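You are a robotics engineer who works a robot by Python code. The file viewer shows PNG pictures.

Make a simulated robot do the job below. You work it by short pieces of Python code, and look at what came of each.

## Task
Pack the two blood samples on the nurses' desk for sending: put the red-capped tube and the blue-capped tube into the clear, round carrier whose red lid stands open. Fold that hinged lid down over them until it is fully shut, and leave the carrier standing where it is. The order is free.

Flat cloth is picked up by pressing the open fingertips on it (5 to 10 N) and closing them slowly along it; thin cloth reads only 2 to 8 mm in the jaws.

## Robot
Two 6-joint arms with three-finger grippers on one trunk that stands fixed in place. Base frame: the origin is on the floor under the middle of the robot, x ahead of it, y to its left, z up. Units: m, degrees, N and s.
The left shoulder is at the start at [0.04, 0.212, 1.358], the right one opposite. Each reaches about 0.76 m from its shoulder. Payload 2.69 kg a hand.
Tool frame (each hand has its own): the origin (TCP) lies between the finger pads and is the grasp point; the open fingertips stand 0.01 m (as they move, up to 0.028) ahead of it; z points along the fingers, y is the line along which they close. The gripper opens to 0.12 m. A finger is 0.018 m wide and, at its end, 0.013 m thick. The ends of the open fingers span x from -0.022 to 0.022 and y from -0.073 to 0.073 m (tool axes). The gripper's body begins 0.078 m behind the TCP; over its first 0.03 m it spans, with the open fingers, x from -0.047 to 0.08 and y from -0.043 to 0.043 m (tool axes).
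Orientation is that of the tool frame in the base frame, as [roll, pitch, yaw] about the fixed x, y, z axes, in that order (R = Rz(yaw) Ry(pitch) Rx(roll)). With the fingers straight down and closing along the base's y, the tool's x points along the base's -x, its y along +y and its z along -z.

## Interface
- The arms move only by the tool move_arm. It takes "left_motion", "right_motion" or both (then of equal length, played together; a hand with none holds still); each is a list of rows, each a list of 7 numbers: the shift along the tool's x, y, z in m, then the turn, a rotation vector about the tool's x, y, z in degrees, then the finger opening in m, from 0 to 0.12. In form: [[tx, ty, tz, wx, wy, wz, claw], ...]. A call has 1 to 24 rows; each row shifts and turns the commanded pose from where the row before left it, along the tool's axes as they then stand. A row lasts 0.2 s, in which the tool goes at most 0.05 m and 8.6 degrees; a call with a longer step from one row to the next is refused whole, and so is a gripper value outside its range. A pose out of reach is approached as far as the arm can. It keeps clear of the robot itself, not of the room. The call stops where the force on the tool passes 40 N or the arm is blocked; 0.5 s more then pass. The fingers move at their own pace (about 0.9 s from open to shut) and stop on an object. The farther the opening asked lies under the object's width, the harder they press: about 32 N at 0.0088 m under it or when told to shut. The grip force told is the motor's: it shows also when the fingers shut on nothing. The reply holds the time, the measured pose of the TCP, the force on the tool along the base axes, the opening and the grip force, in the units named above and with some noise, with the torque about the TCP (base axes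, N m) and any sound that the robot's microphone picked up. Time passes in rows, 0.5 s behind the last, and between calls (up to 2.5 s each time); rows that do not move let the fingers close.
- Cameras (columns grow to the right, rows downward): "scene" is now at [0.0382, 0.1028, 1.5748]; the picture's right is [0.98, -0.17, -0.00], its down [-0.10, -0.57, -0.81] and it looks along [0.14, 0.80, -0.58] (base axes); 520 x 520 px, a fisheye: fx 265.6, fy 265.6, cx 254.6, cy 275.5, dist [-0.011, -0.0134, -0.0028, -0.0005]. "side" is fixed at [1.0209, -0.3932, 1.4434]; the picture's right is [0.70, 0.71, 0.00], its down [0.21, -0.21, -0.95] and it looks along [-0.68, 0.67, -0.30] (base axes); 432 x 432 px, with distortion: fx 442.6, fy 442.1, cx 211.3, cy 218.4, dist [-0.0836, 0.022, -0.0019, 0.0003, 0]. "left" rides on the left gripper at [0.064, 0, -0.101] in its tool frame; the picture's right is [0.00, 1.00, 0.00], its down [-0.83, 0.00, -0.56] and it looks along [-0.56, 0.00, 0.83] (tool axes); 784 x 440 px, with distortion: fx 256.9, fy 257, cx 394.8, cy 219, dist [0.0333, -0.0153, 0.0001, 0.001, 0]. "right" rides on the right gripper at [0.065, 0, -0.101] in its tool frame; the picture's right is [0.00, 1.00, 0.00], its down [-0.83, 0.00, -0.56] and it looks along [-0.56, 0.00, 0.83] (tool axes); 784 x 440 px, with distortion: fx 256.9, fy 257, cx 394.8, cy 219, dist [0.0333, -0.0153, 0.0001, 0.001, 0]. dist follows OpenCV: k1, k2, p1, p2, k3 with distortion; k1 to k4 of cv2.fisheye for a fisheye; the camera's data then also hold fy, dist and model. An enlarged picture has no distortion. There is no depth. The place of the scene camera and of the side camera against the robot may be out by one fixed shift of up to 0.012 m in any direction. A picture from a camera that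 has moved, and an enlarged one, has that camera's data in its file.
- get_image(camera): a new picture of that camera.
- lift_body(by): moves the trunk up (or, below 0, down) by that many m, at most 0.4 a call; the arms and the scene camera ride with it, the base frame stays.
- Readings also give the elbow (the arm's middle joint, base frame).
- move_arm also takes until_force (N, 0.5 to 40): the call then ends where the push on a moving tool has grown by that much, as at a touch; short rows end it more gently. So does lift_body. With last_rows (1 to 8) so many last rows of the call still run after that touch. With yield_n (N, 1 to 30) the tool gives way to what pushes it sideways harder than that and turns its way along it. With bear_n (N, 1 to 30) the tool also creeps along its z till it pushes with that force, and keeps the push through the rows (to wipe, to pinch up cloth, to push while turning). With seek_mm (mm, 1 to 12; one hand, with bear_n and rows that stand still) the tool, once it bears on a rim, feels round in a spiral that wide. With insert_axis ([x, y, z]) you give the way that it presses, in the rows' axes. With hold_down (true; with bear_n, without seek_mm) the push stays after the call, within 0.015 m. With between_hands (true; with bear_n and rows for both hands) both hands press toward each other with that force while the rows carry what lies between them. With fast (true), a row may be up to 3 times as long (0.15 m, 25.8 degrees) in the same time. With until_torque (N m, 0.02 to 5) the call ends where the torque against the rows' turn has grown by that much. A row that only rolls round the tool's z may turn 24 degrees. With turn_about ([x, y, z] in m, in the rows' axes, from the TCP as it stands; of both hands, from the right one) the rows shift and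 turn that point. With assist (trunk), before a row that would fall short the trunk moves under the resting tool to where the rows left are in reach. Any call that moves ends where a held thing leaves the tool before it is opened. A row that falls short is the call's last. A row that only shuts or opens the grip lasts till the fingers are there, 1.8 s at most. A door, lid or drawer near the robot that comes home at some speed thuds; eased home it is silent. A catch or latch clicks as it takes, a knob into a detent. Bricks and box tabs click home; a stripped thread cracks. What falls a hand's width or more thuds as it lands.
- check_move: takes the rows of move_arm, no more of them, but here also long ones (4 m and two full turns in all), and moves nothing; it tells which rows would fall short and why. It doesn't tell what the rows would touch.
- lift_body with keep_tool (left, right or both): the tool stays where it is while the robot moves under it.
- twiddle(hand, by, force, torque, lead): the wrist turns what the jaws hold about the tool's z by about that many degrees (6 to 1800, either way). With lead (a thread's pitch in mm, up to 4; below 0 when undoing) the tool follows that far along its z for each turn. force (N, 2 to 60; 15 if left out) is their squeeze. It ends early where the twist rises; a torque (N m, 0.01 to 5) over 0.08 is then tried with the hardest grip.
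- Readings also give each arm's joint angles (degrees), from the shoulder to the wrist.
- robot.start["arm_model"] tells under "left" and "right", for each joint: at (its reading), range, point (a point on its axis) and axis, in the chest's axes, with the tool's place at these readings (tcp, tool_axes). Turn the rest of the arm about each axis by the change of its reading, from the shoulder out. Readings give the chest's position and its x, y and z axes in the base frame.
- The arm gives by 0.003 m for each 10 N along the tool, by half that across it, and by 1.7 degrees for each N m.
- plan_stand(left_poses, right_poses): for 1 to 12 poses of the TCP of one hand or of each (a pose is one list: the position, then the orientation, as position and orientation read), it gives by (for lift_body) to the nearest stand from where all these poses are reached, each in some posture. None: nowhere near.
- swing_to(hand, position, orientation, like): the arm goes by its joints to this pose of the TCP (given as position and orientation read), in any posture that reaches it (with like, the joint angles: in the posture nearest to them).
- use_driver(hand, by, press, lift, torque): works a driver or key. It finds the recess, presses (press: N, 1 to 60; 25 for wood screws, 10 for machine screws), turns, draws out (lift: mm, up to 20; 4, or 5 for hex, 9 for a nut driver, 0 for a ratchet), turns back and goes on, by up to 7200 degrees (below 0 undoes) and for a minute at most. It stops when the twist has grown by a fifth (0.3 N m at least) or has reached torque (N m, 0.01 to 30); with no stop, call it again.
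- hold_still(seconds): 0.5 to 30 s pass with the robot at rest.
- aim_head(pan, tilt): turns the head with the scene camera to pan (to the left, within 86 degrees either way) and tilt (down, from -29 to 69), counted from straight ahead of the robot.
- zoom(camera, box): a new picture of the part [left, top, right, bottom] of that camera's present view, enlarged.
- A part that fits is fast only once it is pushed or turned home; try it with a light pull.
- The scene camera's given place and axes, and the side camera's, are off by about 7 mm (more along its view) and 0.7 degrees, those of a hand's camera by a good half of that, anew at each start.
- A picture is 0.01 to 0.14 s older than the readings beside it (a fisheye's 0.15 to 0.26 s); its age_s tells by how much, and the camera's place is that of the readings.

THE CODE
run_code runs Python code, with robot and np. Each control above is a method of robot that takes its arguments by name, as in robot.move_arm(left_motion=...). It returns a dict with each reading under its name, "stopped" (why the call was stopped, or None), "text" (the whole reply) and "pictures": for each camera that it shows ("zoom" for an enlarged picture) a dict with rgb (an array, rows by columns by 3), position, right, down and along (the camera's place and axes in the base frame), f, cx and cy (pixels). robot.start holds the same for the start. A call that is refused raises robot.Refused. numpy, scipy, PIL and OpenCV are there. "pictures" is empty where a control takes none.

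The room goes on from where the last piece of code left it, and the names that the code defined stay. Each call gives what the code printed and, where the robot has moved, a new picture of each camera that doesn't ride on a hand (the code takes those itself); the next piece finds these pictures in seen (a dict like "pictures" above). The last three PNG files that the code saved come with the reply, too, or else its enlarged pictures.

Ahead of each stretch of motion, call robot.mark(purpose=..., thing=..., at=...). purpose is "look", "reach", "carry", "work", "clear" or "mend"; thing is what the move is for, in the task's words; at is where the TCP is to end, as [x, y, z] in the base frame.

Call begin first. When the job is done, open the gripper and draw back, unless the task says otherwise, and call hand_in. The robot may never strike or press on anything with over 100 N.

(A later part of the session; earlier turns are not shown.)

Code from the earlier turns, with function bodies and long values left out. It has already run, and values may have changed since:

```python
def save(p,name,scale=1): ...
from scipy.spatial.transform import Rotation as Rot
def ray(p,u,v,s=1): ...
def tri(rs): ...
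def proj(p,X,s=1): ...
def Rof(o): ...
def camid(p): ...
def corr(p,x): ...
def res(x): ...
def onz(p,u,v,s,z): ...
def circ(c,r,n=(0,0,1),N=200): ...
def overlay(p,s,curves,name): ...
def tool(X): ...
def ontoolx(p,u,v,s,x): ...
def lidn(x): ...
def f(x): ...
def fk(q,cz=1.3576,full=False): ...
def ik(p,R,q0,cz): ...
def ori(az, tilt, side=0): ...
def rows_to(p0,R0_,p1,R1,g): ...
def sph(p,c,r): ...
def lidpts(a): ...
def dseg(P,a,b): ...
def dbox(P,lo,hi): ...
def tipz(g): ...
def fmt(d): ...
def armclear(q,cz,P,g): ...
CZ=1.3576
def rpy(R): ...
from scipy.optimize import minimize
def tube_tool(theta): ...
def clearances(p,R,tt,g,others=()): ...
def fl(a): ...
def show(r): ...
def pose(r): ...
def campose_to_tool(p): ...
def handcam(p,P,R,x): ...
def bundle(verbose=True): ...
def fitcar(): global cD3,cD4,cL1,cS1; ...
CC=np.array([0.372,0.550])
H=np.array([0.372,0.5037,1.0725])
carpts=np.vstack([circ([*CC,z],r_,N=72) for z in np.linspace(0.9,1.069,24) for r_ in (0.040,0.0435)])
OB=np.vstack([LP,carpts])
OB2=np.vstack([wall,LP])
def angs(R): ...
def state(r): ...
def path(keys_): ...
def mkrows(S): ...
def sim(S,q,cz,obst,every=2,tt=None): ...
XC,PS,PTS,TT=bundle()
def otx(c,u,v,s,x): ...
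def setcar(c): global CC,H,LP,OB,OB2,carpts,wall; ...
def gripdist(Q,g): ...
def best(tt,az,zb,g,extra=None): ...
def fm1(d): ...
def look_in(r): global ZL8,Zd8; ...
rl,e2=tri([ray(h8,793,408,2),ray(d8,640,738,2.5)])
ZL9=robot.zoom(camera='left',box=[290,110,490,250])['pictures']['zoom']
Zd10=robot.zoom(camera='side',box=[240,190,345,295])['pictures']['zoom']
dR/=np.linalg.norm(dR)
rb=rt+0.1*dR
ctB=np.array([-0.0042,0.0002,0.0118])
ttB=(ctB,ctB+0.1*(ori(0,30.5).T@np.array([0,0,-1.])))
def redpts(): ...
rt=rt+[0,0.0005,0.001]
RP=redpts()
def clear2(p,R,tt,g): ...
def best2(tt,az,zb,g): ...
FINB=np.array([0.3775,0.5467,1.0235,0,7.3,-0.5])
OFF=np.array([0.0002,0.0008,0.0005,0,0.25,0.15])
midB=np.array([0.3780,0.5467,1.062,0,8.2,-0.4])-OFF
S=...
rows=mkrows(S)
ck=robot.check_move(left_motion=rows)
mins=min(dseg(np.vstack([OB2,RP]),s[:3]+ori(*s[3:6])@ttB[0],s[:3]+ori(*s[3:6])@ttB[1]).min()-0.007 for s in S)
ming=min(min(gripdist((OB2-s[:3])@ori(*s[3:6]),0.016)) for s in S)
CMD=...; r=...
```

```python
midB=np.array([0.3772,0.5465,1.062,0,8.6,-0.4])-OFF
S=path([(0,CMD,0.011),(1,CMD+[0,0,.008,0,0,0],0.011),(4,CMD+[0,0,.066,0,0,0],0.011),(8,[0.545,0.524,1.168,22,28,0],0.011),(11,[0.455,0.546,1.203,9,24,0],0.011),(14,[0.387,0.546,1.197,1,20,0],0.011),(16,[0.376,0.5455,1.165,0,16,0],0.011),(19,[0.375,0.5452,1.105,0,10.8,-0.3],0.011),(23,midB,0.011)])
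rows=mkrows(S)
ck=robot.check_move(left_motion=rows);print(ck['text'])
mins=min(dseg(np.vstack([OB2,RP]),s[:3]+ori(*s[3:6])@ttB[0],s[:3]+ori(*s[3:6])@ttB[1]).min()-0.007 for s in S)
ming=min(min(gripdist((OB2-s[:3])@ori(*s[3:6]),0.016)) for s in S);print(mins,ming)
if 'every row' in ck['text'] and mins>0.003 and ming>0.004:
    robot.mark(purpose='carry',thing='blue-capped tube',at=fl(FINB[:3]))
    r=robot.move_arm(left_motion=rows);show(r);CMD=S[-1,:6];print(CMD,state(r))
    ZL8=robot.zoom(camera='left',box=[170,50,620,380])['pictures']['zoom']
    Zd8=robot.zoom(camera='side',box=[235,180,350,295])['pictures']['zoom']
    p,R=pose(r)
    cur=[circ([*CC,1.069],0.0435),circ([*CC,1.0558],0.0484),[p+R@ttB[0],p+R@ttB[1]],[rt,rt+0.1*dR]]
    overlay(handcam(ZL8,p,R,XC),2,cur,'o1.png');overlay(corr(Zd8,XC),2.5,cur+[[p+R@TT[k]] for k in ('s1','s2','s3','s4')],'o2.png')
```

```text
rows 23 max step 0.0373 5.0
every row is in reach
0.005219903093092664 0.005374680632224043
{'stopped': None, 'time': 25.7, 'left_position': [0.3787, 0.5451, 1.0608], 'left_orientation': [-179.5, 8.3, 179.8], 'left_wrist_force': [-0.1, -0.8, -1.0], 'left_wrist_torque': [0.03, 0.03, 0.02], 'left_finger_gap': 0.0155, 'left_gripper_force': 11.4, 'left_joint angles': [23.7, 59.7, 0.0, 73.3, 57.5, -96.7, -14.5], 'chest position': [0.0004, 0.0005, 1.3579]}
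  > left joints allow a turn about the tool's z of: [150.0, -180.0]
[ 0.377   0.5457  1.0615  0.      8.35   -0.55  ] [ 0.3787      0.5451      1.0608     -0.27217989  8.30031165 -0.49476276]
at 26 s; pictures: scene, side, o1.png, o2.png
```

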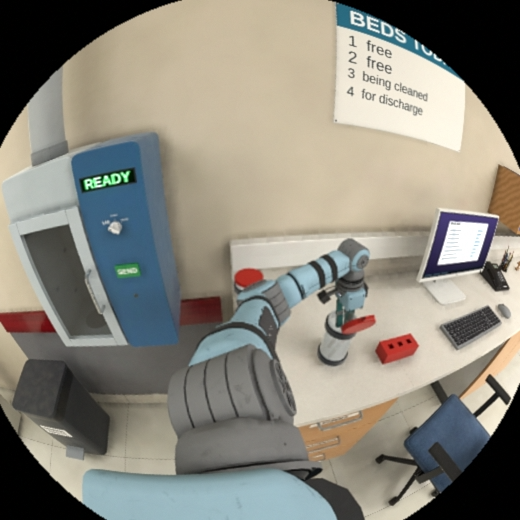

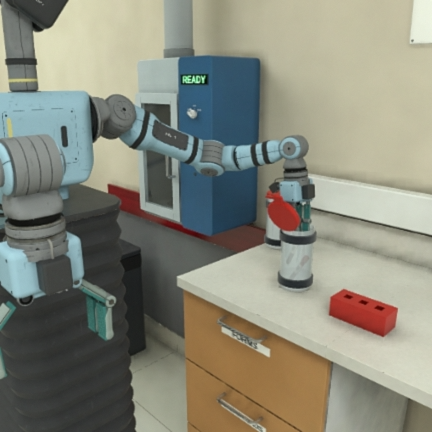

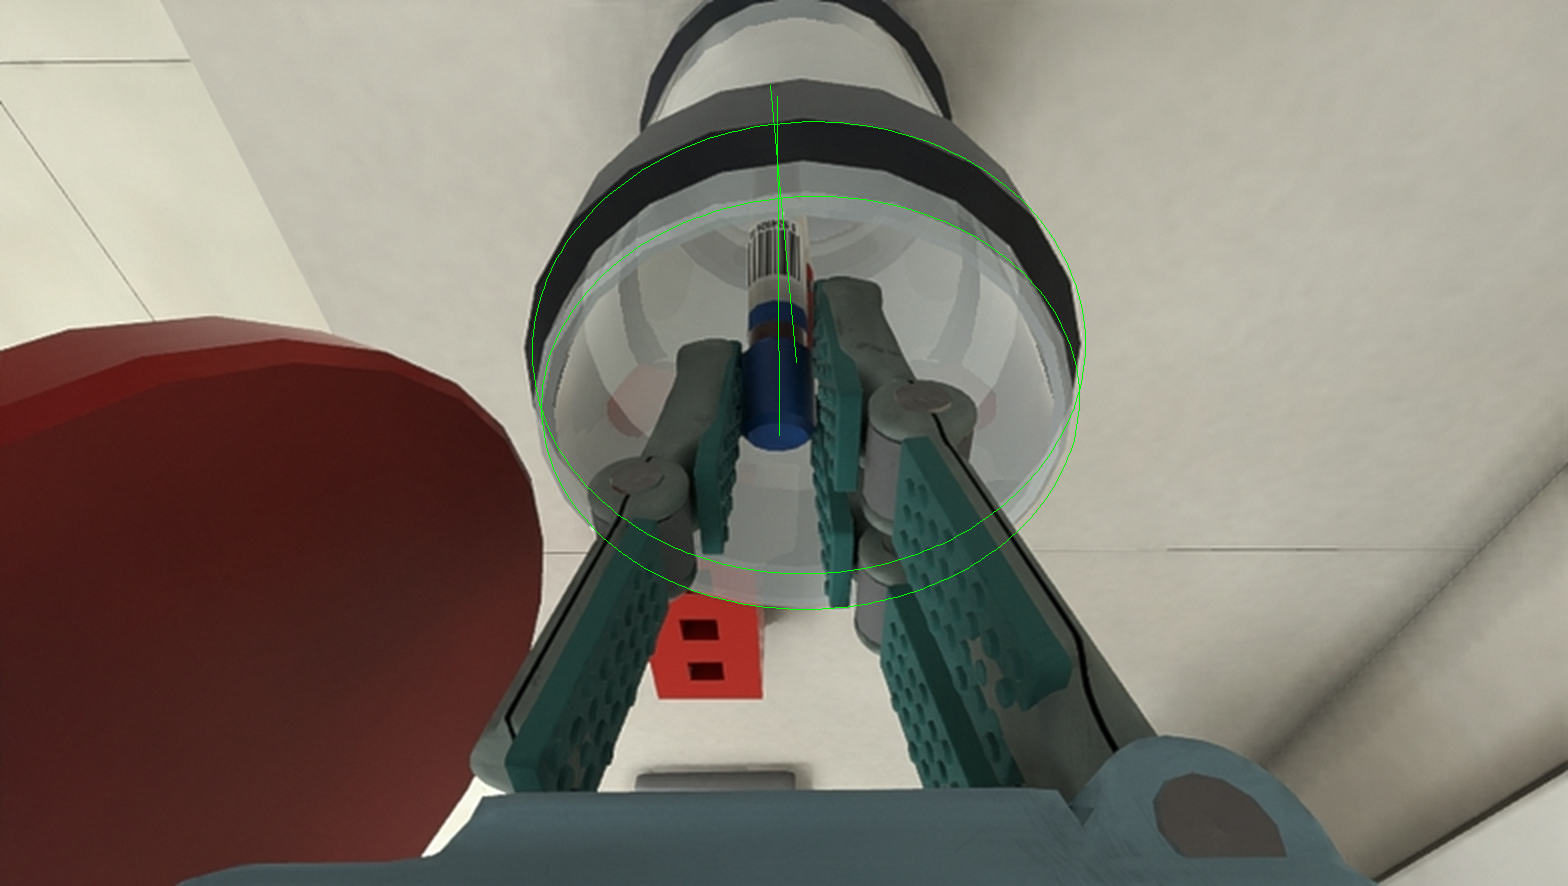

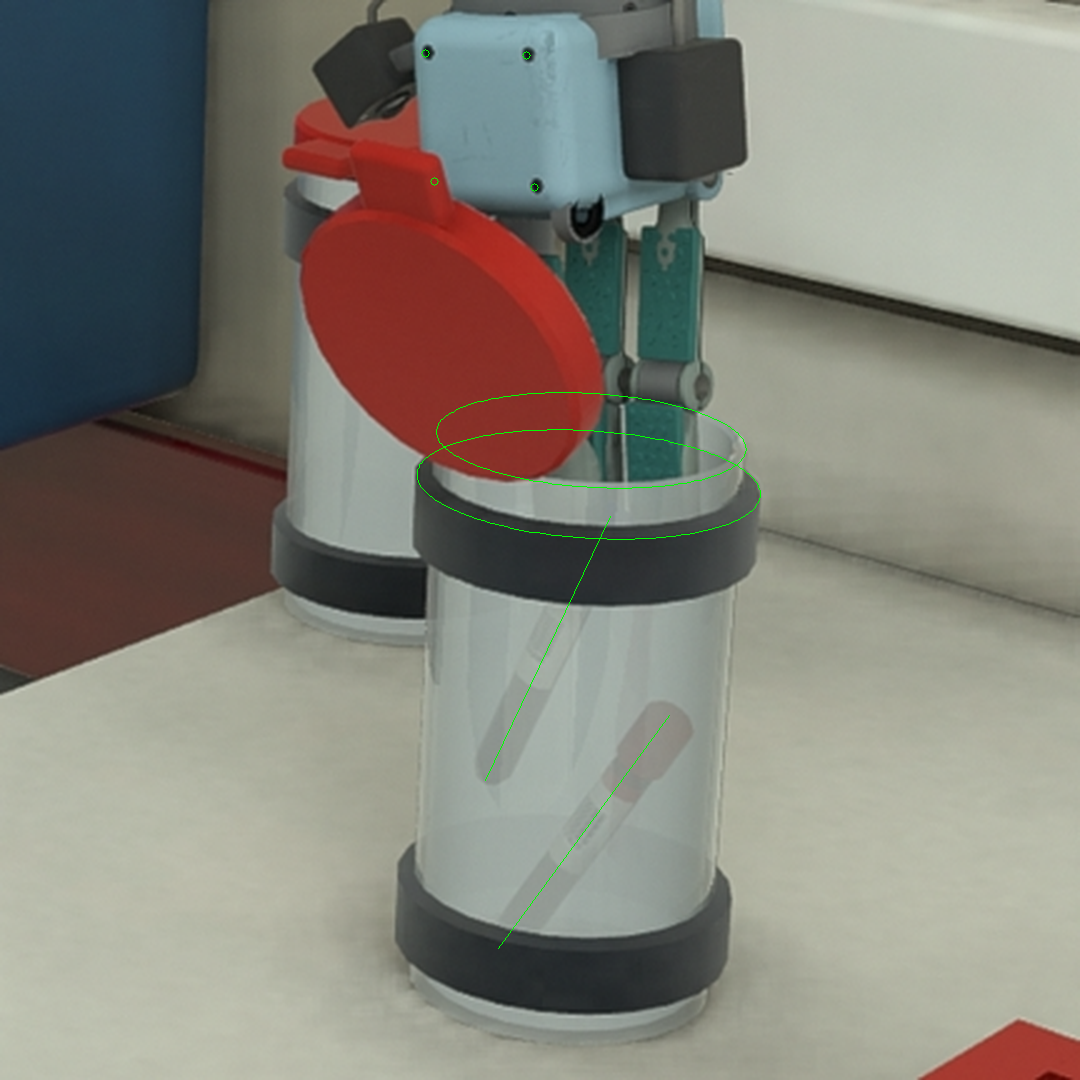

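```python
OFF=np.array([0.0012,0.0005,0.0,0,0.1,0.1])
a=CMD;b=FINB-OFF+[0,0,0,0,-0.3,0]
S=np.array([[*(a+(b-a)*t),0.011] for t in np.linspace(0,1,9)])
r=robot.move_arm(left_motion=mkrows(S),until_force=3.5);show(r);print(b,state(r))
CMD=S[-1,:6] if r['stopped'] is None else state(r)-OFF
look_in(r)
```

```text
rows 8 max step 0.0048 0.2
{'stopped': None, 'time': 27.9, 'left_position': [0.3765, 0.5467, 1.0235], 'left_orientation': [-179.4, 6.9, 179.9], 'left_wrist_force': [-0.1, 0.0, -0.6], 'left_wrist_torque': [0.0, 0.0, 0.01], 'left_finger_gap': 0.0155, 'left_gripper_force': 11.2, 'left_joint angles': [22.8, 56.0, 0.0, 68.8, 53.5, -93.7, -17.5], 'chest position': [0.0005, 0.0005, 1.3579]}
  > left joints allow a turn about the tool's z of: [150.0, -190.0]
[ 0.3763  0.5462  1.0235  0.      6.9    -0.6   ] [ 0.3765      0.5467      1.0235     -0.1720847   6.9003747  -0.59565425]
at 28 s; pictures: scene, side, o1.png, o2.png
```

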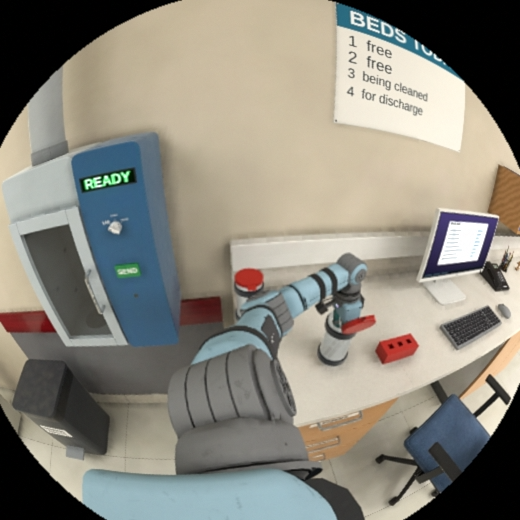

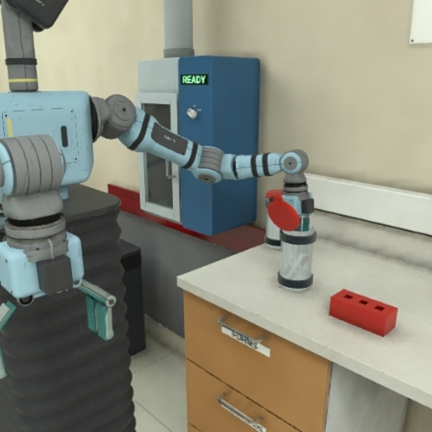

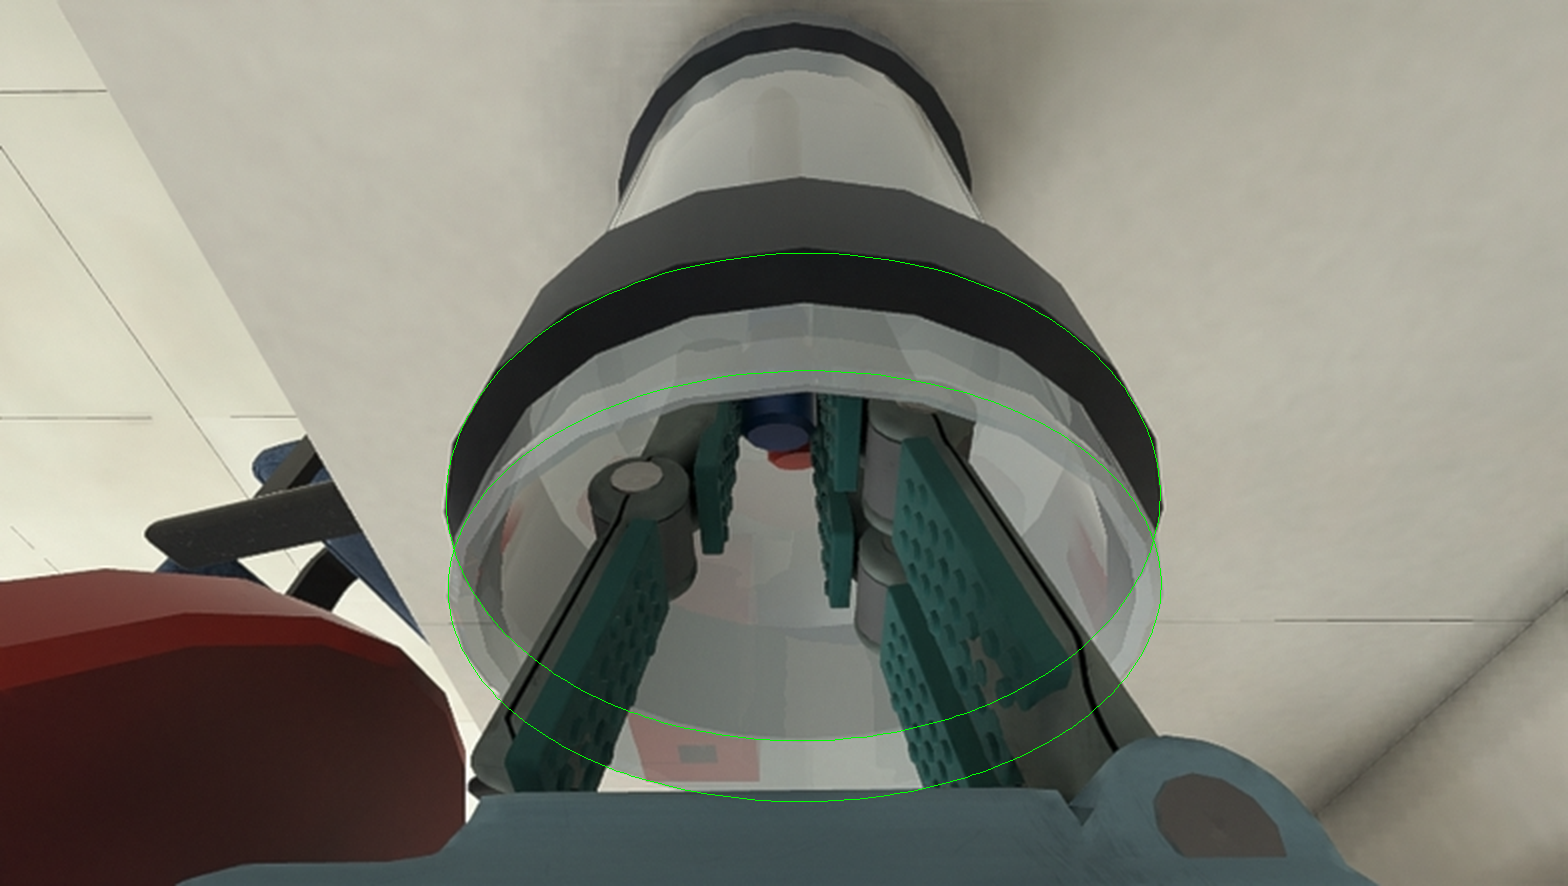

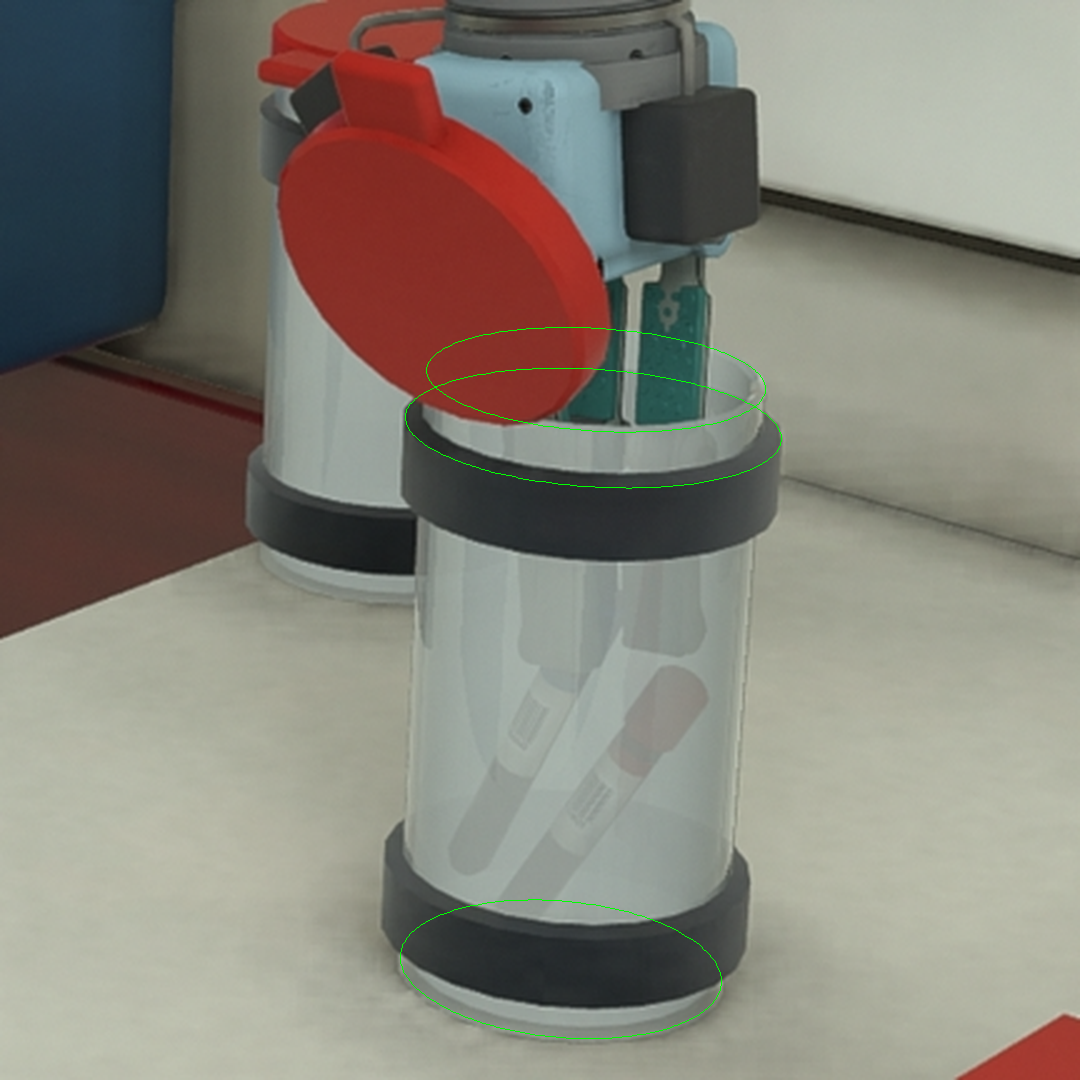

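```python
robot.mark(purpose='clear',thing='blue-capped tube',at=[0.376,0.546,1.12])
r=robot.move_arm(left_motion=[[0,0,0,0,0,0,0.021]]);show(r)
look_in(r)
def lidpoint(a,rr,off=0.011):
    a=np.radians(a);return H+rr*np.array([0,np.cos(a),np.sin(a)])+off*np.array([0,-np.sin(a),np.cos(a)])
for a,rr in ((124,0.083),(90,0.08),(45,0.074),(0,0.068)):
    for side in (0,15,25,35,45):
        out=[]
        for tilt in (0,10,20,30):
            R=ori(0,tilt,side);p=lidpoint(a,rr)-R@np.array([0,0.0235,0.027])
            q,e=ik(p,R,[35,50,0,80,45,-100,0],CZ);out.append(f'{tilt}:j2 {q[1]:.0f} j4 {q[3]:.0f} j6 {q[5]:.0f} e {e:.0f}')
        print(a,side,' | '.join(out))
```

```text
{'stopped': None, 'time': 28.5, 'left_position': [0.3765, 0.5458, 1.0236], 'left_orientation': [-179.3, 7.0, 179.9], 'left_wrist_force': [0.4, -0.6, -0.5], 'left_wrist_torque': [0.0, -0.02, -0.01], 'left_finger_gap': 0.0207, 'left_gripper_force': 0.0, 'left_joint angles': [22.7, 56.0, 0.0, 69.0, 53.6, -93.6, -17.4], 'chest position': [0.0003, 0.0005, 1.3579]}
  > left joints allow a turn about the tool's z of: [150.0, -190.0]
124 0 0:j2 63 j4 105 j6 -115 e 32 | 10:j2 62 j4 108 j6 -115 e 3 | 20:j2 90 j4 117 j6 -75 e 4 | 30:j2 90 j4 121 j6 -71 e 30
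124 15 0:j2 63 j4 117 j6 -115 e 50 | 10:j2 61 j4 121 j6 -115 e 22 | 20:j2 63 j4 127 j6 -110 e 0 | 30:j2 90 j4 133 j6 -77 e 10
124 25 0:j2 62 j4 123 j6 -115 e 64 | 10:j2 60 j4 127 j6 -115 e 38 | 20:j2 58 j4 132 j6 -115 e 12 | 30:j2 70 j4 138 j6 -99 e 0
124 35 0:j2 60 j4 127 j6 -115 e 79 | 10:j2 56 j4 131 j6 -115 e 53 | 20:j2 52 j4 136 j6 -115 e 26 | 30:j2 49 j4 141 j6 -114 e 0
124 45 0:j2 5 j4 113 j6 -115 e 35 | 10:j2 9 j4 124 j6 -115 e 25 | 20:j2 18 j4 133 j6 -115 e 15 | 30:j2 33 j4 141 j6 -114 e 0
90 0 0:j2 66 j4 97 j6 -115 e 31 | 10:j2 66 j4 99 j6 -115 e 0 | 20:j2 90 j4 106 j6 -80 e 11 | 30:j2 90 j4 108 j6 -75 e 39
90 15 0:j2 66 j4 110 j6 -115 e 42 | 10:j2 65 j4 113 j6 -115 e 12 | 20:j2 90 j4 120 j6 -83 e 0 | 30:j2 90 j4 124 j6 -79 e 26
90 25 0:j2 65 j4 117 j6 -115 e 52 | 10:j2 64 j4 120 j6 -115 e 23 | 20:j2 67 j4 126 j6 -110 e 0 | 30:j2 90 j4 131 j6 -82 e 14
90 35 0:j2 63 j4 122 j6 -115 e 64 | 10:j2 61 j4 126 j6 -115 e 36 | 20:j2 59 j4 130 j6 -115 e 8 | 30:j2 85 j4 136 j6 -89 e 0
90 45 0:j2 15 j4 110 j6 -115 e 46 | 10:j2 22 j4 121 j6 -115 e 38 | 20:j2 48 j4 133 j6 -115 e 17 | 30:j2 58 j4 138 j6 -107 e 0
45 0 0:j2 63 j4 83 j6 -115 e 21 | 10:j2 69 j4 86 j6 -107 e 0 | 20:j2 90 j4 91 j6 -75 e 13 | 30:j2 90 j4 90 j6 -69 e 41
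45 15 0:j2 62 j4 96 j6 -115 e 24 | 10:j2 66 j4 101 j6 -109 e 0 | 20:j2 90 j4 107 j6 -77 e 11 | 30:j2 90 j4 109 j6 -72 e 39
45 25 0:j2 60 j4 104 j6 -115 e 30 | 10:j2 60 j4 108 j6 -115 e 0 | 20:j2 90 j4 116 j6 -79 e 4 | 30:j2 90 j4 119 j6 -75 e 30
45 35 0:j2 55 j4 109 j6 -115 e 36 | 10:j2 56 j4 114 j6 -115 e 7 | 20:j2 73 j4 121 j6 -97 e 0 | 30:j2 90 j4 125 j6 -78 e 18
45 45 0:j2 33 j4 103 j6 -115 e 30 | 10:j2 46 j4 116 j6 -115 e 10 | 20:j2 58 j4 124 j6 -106 e 0 | 30:j2 90 j4 129 j6 -81 e 4
0 0 0:j2 55 j4 68 j6 -115 e 1 | 10:j2 68 j4 80 j6 -98 e 0 | 20:j2 90 j4 85 j6 -63 e 9 | 30:j2 90 j4 83 j6 -55 e 35
0 15 0:j2 53 j4 85 j6 -115 e 2 | 10:j2 67 j4 95 j6 -98 e 0 | 20:j2 90 j4 101 j6 -64 e 10 | 30:j2 90 j4 102 j6 -57 e 36
0 25 0:j2 50 j4 92 j6 -115 e 5 | 10:j2 61 j4 102 j6 -102 e 0 | 20:j2 90 j4 110 j6 -67 e 3 | 30:j2 90 j4 112 j6 -61 e 27
0 35 0:j2 44 j4 97 j6 -115 e 5 | 10:j2 54 j4 107 j6 -106 e 0 | 20:j2 71 j4 114 j6 -86 e 0 | 30:j2 90 j4 118 j6 -66 e 13
0 45 0:j2 36 j4 99 j6 -114 e 0 | 10:j2 45 j4 109 j6 -107 e 0 | 20:j2 58 j4 116 j6 -94 e 0 | 30:j2 78 j4 120 j6 -74 e 0
at 29 s; pictures: scene, side, o1.png, o2.png
```

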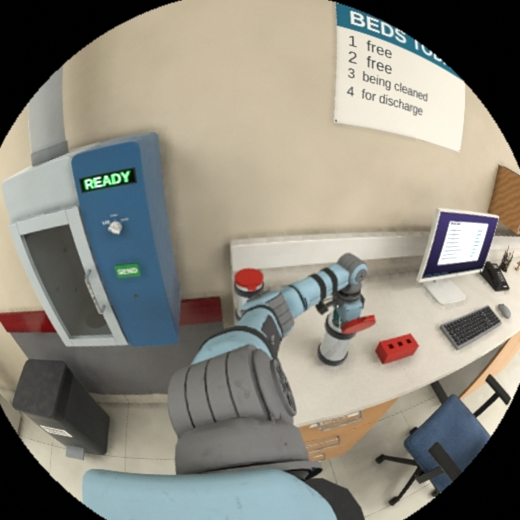

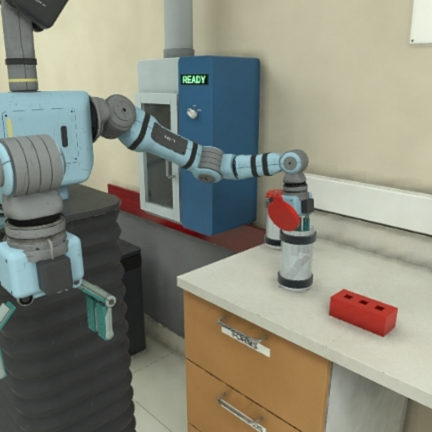

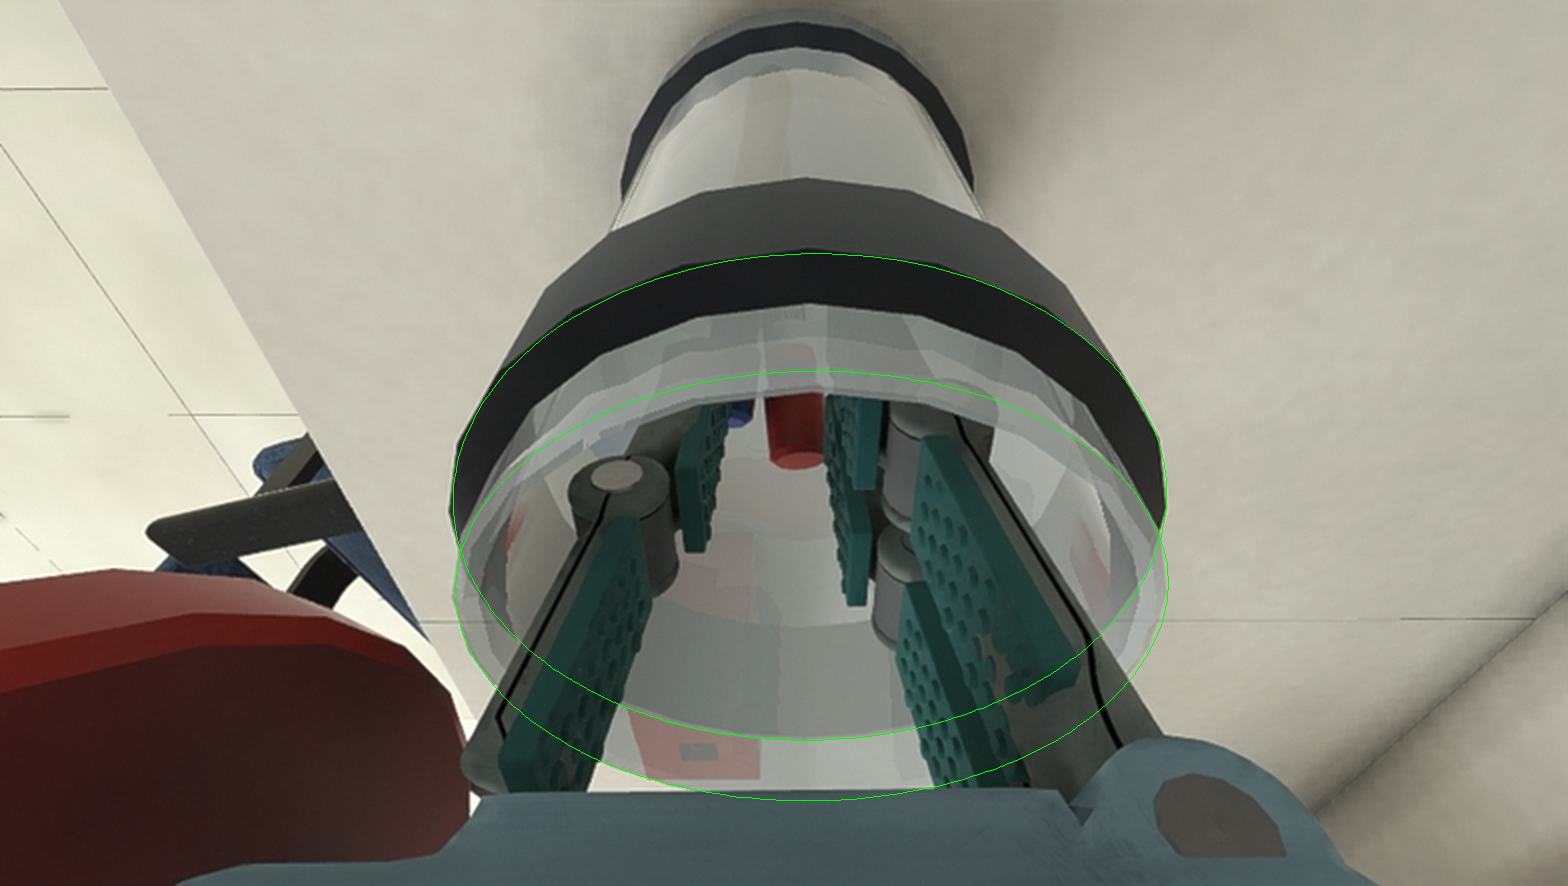

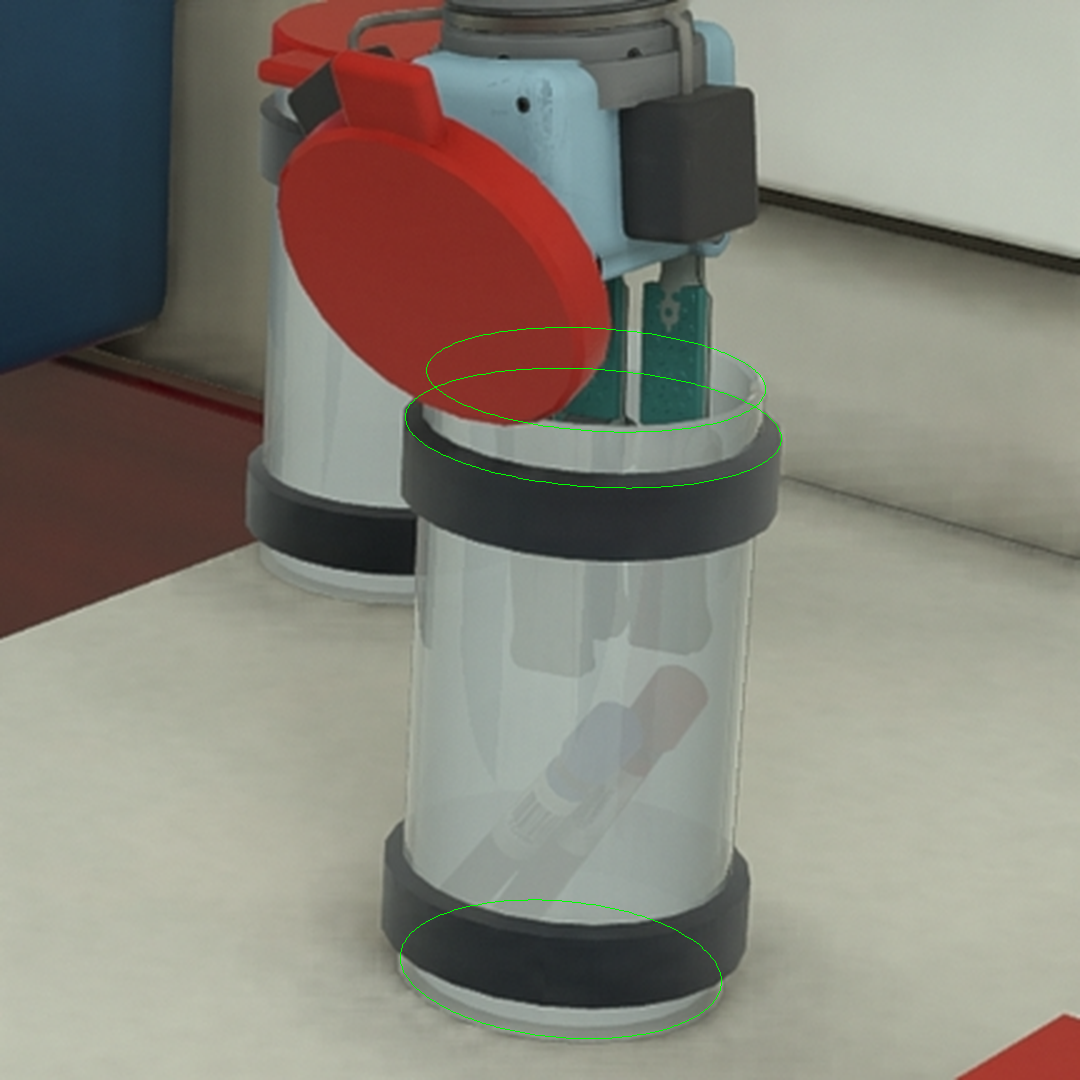

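```python
CORN=np.array([0.021,0.013,tipz(0.0)]);print(CORN)
def tcp_for(cp,tilt,side=0): return np.array([*(np.array(cp)-ori(0,tilt,side)@CORN),0,tilt,side])
xc=CC[0]-0.010
behind=tcp_for([xc,0.438,1.139],14.5)
S1=path([(0,CMD,0.021),(2,[0.3752,0.5456,1.06,0,6.9,-0.5],0.021),(5,[0.3745,0.5456,1.12,0,8.5,0],0.021)])
S2=path([(0,S1[-1,:6],0.021),(3,[0.375,0.528,1.192,0,15,0],0.0),(5,[0.376,0.478,1.221,0,18.5,0],0.0),(7,[0.376,0.432,1.216,0,18.5,0],0.0),(8,[0.376,0.423,1.199,0,17,0],0.0),(11,behind,0.0)])
rows1=mkrows(S1);rows2=mkrows(S2)
sim(np.vstack([S1,S2[1:]]),r['left_joint angles'],CZ,OB2,1)
print(robot.check_move(left_motion=rows1+rows2)['text'])
def arcpose(a):
    if a>90:
        t=np.radians(a);y=min(H[1]+0.109*np.cos(t)-0.0075*np.sin(t),lidpoint(a,0.09)[1]);z=1.153-0.109*(1-np.sin(t))
        return tcp_for([xc,y,z],14.5)
    rr=0.070+0.010*a/90;cp=lidpoint(a,rr);cp[0]=xc
    return tcp_for(cp,5+9.5*np.sin(np.radians(a)))
S3=np.array([[*behind,0]]+[[*arcpose(a),0] for a in (118,114,109,104,99,95)])
S4=np.array([[*arcpose(a),0] for a in (95,90,83,75,67,59,51,43,35,28,21,15,10,7)])
sim(np.vstack([S3,S4[1:]]),[30,70,0,105,70,-105,0],CZ,carpts,2)
```

```text
[0.021      0.013      0.02568443]
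rows 5 max step 0.0247 0.8
rows 11 max step 0.0313 2.7
0 [0.376 0.546 1.024] [ 0.  7. -1.] [ 23.  56.  68.  53. -94. -18.] 0.0 {'up': 170, 'fore': 73, 'wrist': 35, 'body': 7, 'fing': 3}
1 [0.376 0.546 1.037] [ 0.  7. -1.] [ 24.  57.  70.  54. -96. -17.] 0.0 {'up': 173, 'fore': 81, 'wrist': 40, 'body': 12, 'fing': 4}
2 [0.375 0.546 1.06 ] [ 0.  7. -0.] [ 25.  59.  72.  56. -99. -15.] 0.0 {'up': 177, 'fore': 96, 'wrist': 50, 'body': 21, 'fing': 6}
3 [0.375 0.546 1.084] [ 0.  7. -0.] [  26.   61.   75.   58. -101.  -14.] 0.0 {'up': 182, 'fore': 112, 'wrist': 64, 'body': 31, 'fing': 6}
4 [0.375 0.546 1.109] [ 0.  8. -0.] [  28.   63.   77.   60. -104.  -12.] 0.0 {'up': 187, 'fore': 130, 'wrist': 79, 'body': 44, 'fing': 14}
5 [0.374 0.546 1.12 ] [0. 8. 0.] [  29.   64.   78.   60. -105.  -11.] 0.0 {'up': 190, 'fore': 138, 'wrist': 86, 'body': 51, 'fing': 19}
6 [0.375 0.543 1.135] [ 0. 10.  0.] [  29.   66.   80.   63. -105.  -10.] 0.0 {'up': 198, 'fore': 150, 'wrist': 96, 'body': 56, 'fing': 26}
7 [0.375 0.537 1.165] [ 0. 12.  0.] [  29.   70.   84.   68. -104.   -6.] 0.0 {'up': 214, 'fore': 174, 'wrist': 117, 'body': 75, 'fing': 38}
8 [0.375 0.528 1.192] [ 0. 15.  0.] [  30.   73.   88.   73. -104.   -2.] 0.0 {'up': 229, 'fore': 195, 'wrist': 136, 'body': 95, 'fing': 44}
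9 [0.376 0.507 1.211] [ 0. 17.  0.] [  29.   76.   94.   77. -102.    4.] 0.0 {'up': 242, 'fore': 208, 'wrist': 146, 'body': 108, 'fing': 35}
10 [0.376 0.478 1.221] [ 0. 18.  0.] [  29.   76.  101.   78. -103.   11.] 0.0 {'up': 241, 'fore': 211, 'wrist': 150, 'body': 117, 'fing': 21}
11 [0.376 0.452 1.22 ] [ 0. 18.  0.] [  31.   72.  106.   76. -107.   16.] 0.0 {'up': 225, 'fore': 198, 'wrist': 147, 'body': 115, 'fing': 15}
12 [0.376 0.432 1.216] [ 0. 18.  0.] [  32.   69.  110.   75. -110.   20.] 0.0 {'up': 209, 'fore': 184, 'wrist': 145, 'body': 112, 'fing': 15}
13 [0.376 0.423 1.199] [ 0. 17.  0.] [  31.   66.  112.   72. -112.   21.] 0.0 {'up': 197, 'fore': 169, 'wrist': 131, 'body': 96, 'fing': 14}
14 [0.376 0.424 1.185] [ 0. 16.  0.] [  29.   65.  111.   71. -111.   20.] 0.0 {'up': 194, 'fore': 162, 'wrist': 118, 'body': 84, 'fing': 13}
15 [0.376 0.424 1.174] [ 0. 15.  0.] [  28.   64.  110.   70. -111.   19.] 0.0 {'up': 191, 'fore': 156, 'wrist': 107, 'body': 73, 'fing': 12}
16 [0.376 0.425 1.169] [ 0. 14.  0.] [  27.   64.  110.   69. -111.   19.] 0.0 {'up': 190, 'fore': 153, 'wrist': 102, 'body': 68, 'fing': 12}
every row is in reach
0 [0.376 0.425 1.169] [ 0. 14.  0.] [  27.   64.  110.   69. -111.   19.] 0.0 {'up': 235, 'fore': 222, 'wrist': 217, 'body': 176, 'fing': 98}
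2 [0.376 0.44  1.174] [ 0. 14.  0.] [  27.   66.  107.   71. -109.   16.] 0.0 {'up': 244, 'fore': 230, 'wrist': 217, 'body': 177, 'fing': 92}
4 [0.376 0.458 1.18 ] [ 0. 14.  0.] [  27.   68.  104.   72. -107.   13.] 0.0 {'up': 254, 'fore': 238, 'wrist': 219, 'body': 181, 'fing': 88}
6 [0.376 0.472 1.183] [ 0. 14.  0.] [  27.   70.  100.   73. -106.   10.] 0.0 {'up': 260, 'fore': 243, 'wrist': 219, 'body': 183, 'fing': 86}
8 [0.376 0.49  1.183] [ 0. 14.  0.] [  27.   71.   96.   73. -105.    6.] 0.0 {'up': 265, 'fore': 247, 'wrist': 218, 'body': 183, 'fing': 84}
10 [0.377 0.511 1.179] [ 0. 14.  0.] [  28.   71.   91.   71. -105.    1.] 0.0 {'up': 263, 'fore': 243, 'wrist': 212, 'body': 179, 'fing': 79}
12 [0.377 0.53  1.168] [ 0. 12.  0.] [  31.   68.   85.   67. -106.   -5.] 0.0 {'up': 254, 'fore': 232, 'wrist': 203, 'body': 170, 'fing': 72}
14 [0.378 0.545 1.153] [ 0. 10.  0.] [  33.   65.   79.   62. -108.  -11.] 0.0 {'up': 241, 'fore': 217, 'wrist': 190, 'body': 156, 'fing': 61}
16 [0.379 0.555 1.138] [0. 8. 0.] [  36.   62.   74.   56. -109.  -15.] 0.0 {'up': 229, 'fore': 202, 'wrist': 175, 'body': 142, 'fing': 44}
18 [0.38  0.559 1.124] [0. 7. 0.] [  37.   60.   70.   52. -109.  -18.] 0.0 {'up': 220, 'fore': 191, 'wrist': 163, 'body': 129, 'fing': 31}
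19 [0.381 0.56  1.12 ] [0. 6. 0.] [  38.   59.   69.   51. -109.  -19.] 0.0 {'up': 218, 'fore': 188, 'wrist': 159, 'body': 126, 'fing': 27}
at 29 s; pictures: scene, side
```

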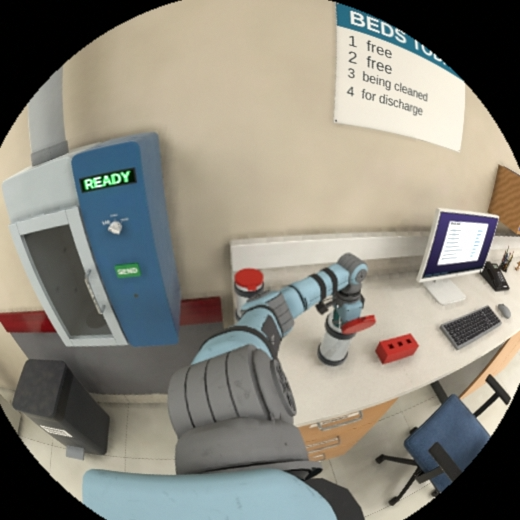

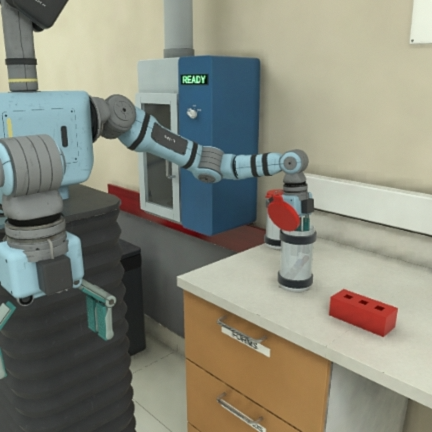

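```python
r=robot.move_arm(left_motion=rows1);show(r);CMD=S1[-1,:6]
if r['stopped'] is None:
    ZLi=robot.zoom(camera='left',box=[250,10,540,230])['pictures']['zoom'];save(ZLi,'in.png',1.5)
    behind=tcp_for([xc,0.438,1.140],15.3)
    S2=path([(0,CMD,0.021),(3,[0.375,0.528,1.192,0,15,0],0.0),(5,[0.376,0.478,1.223,0,18.7,0],0.0),(7,[0.376,0.431,1.218,0,19.2,0],0.0),(8,[0.376,0.422,1.201,0,18,0],0.0),(11,behind,0.0)])
    robot.mark(purpose='reach',thing='red lid of the carrier',at=fl(behind[:3]))
    r=robot.move_arm(left_motion=mkrows(S2));show(r);CMD=S2[-1,:6];print(CMD,state(r))
def lidcurves(a):
    Rr=Rot.from_euler('x',a,degrees=True)
    return [Rr.apply(circ([*CC,z],0.0436)-H)+H for z in (1.084,)]
def look_lid(a):
    global Zdl,Zsl
    Zdl=robot.zoom(camera='side',box=[230,170,355,295])['pictures']['zoom']
    Zsl=robot.zoom(camera='scene',box=[305,280,400,375])['pictures']['zoom']
    cur=lidcurves(a)+[circ([*CC,1.0558],0.0484),circ([*CC,0.90],0.043)]
    overlay(corr(Zdl,XC),2.5,cur,'o1.png');overlay(corr(Zsl,XC),2,cur,'o2.png')
look_lid(115)
```

```text
{'stopped': None, 'time': 30.0, 'left_position': [0.3739, 0.5467, 1.1215], 'left_orientation': [-180.0, 8.4, 179.9], 'left_wrist_force': [-1.2, 1.0, 0.2], 'left_wrist_torque': [-0.01, 0.0, -0.02], 'left_finger_gap': 0.0207, 'left_gripper_force': 0.1, 'left_joint angles': [29.0, 64.0, 0.0, 77.4, 60.5, -104.7, -11.8], 'chest position': [0.0002, 0.0004, 1.3579]}
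  > left joints allow a turn about the tool's z of: [160.0, -180.0]
rows 11 max step 0.0312 2.7
{'stopped': None, 'time': 32.6, 'left_position': [0.3757, 0.4252, 1.1677], 'left_orientation': [180.0, 15.6, 179.8], 'left_wrist_force': [-0.2, -0.2, 0.7], 'left_wrist_torque': [0.02, 0.0, 0.01], 'left_finger_gap': 0.0, 'left_gripper_force': 25.9, 'left_joint angles': [24.5, 65.9, 0.0, 111.2, 70.4, -106.9, 20.0], 'chest position': [0.0004, 0.0003, 1.3579]}
  > left joints allow a turn about the tool's z of: [190.0, -150.0]
[ 0.37587828  0.425       1.17031544  0.         15.3         0.        ] [ 3.75700000e-01  4.25200000e-01  1.16770000e+00 -2.00000000e-01
  1.56000000e+01  1.27222187e-14]
at 33 s; pictures: scene, side, in.png, o1.png, o2.png
```

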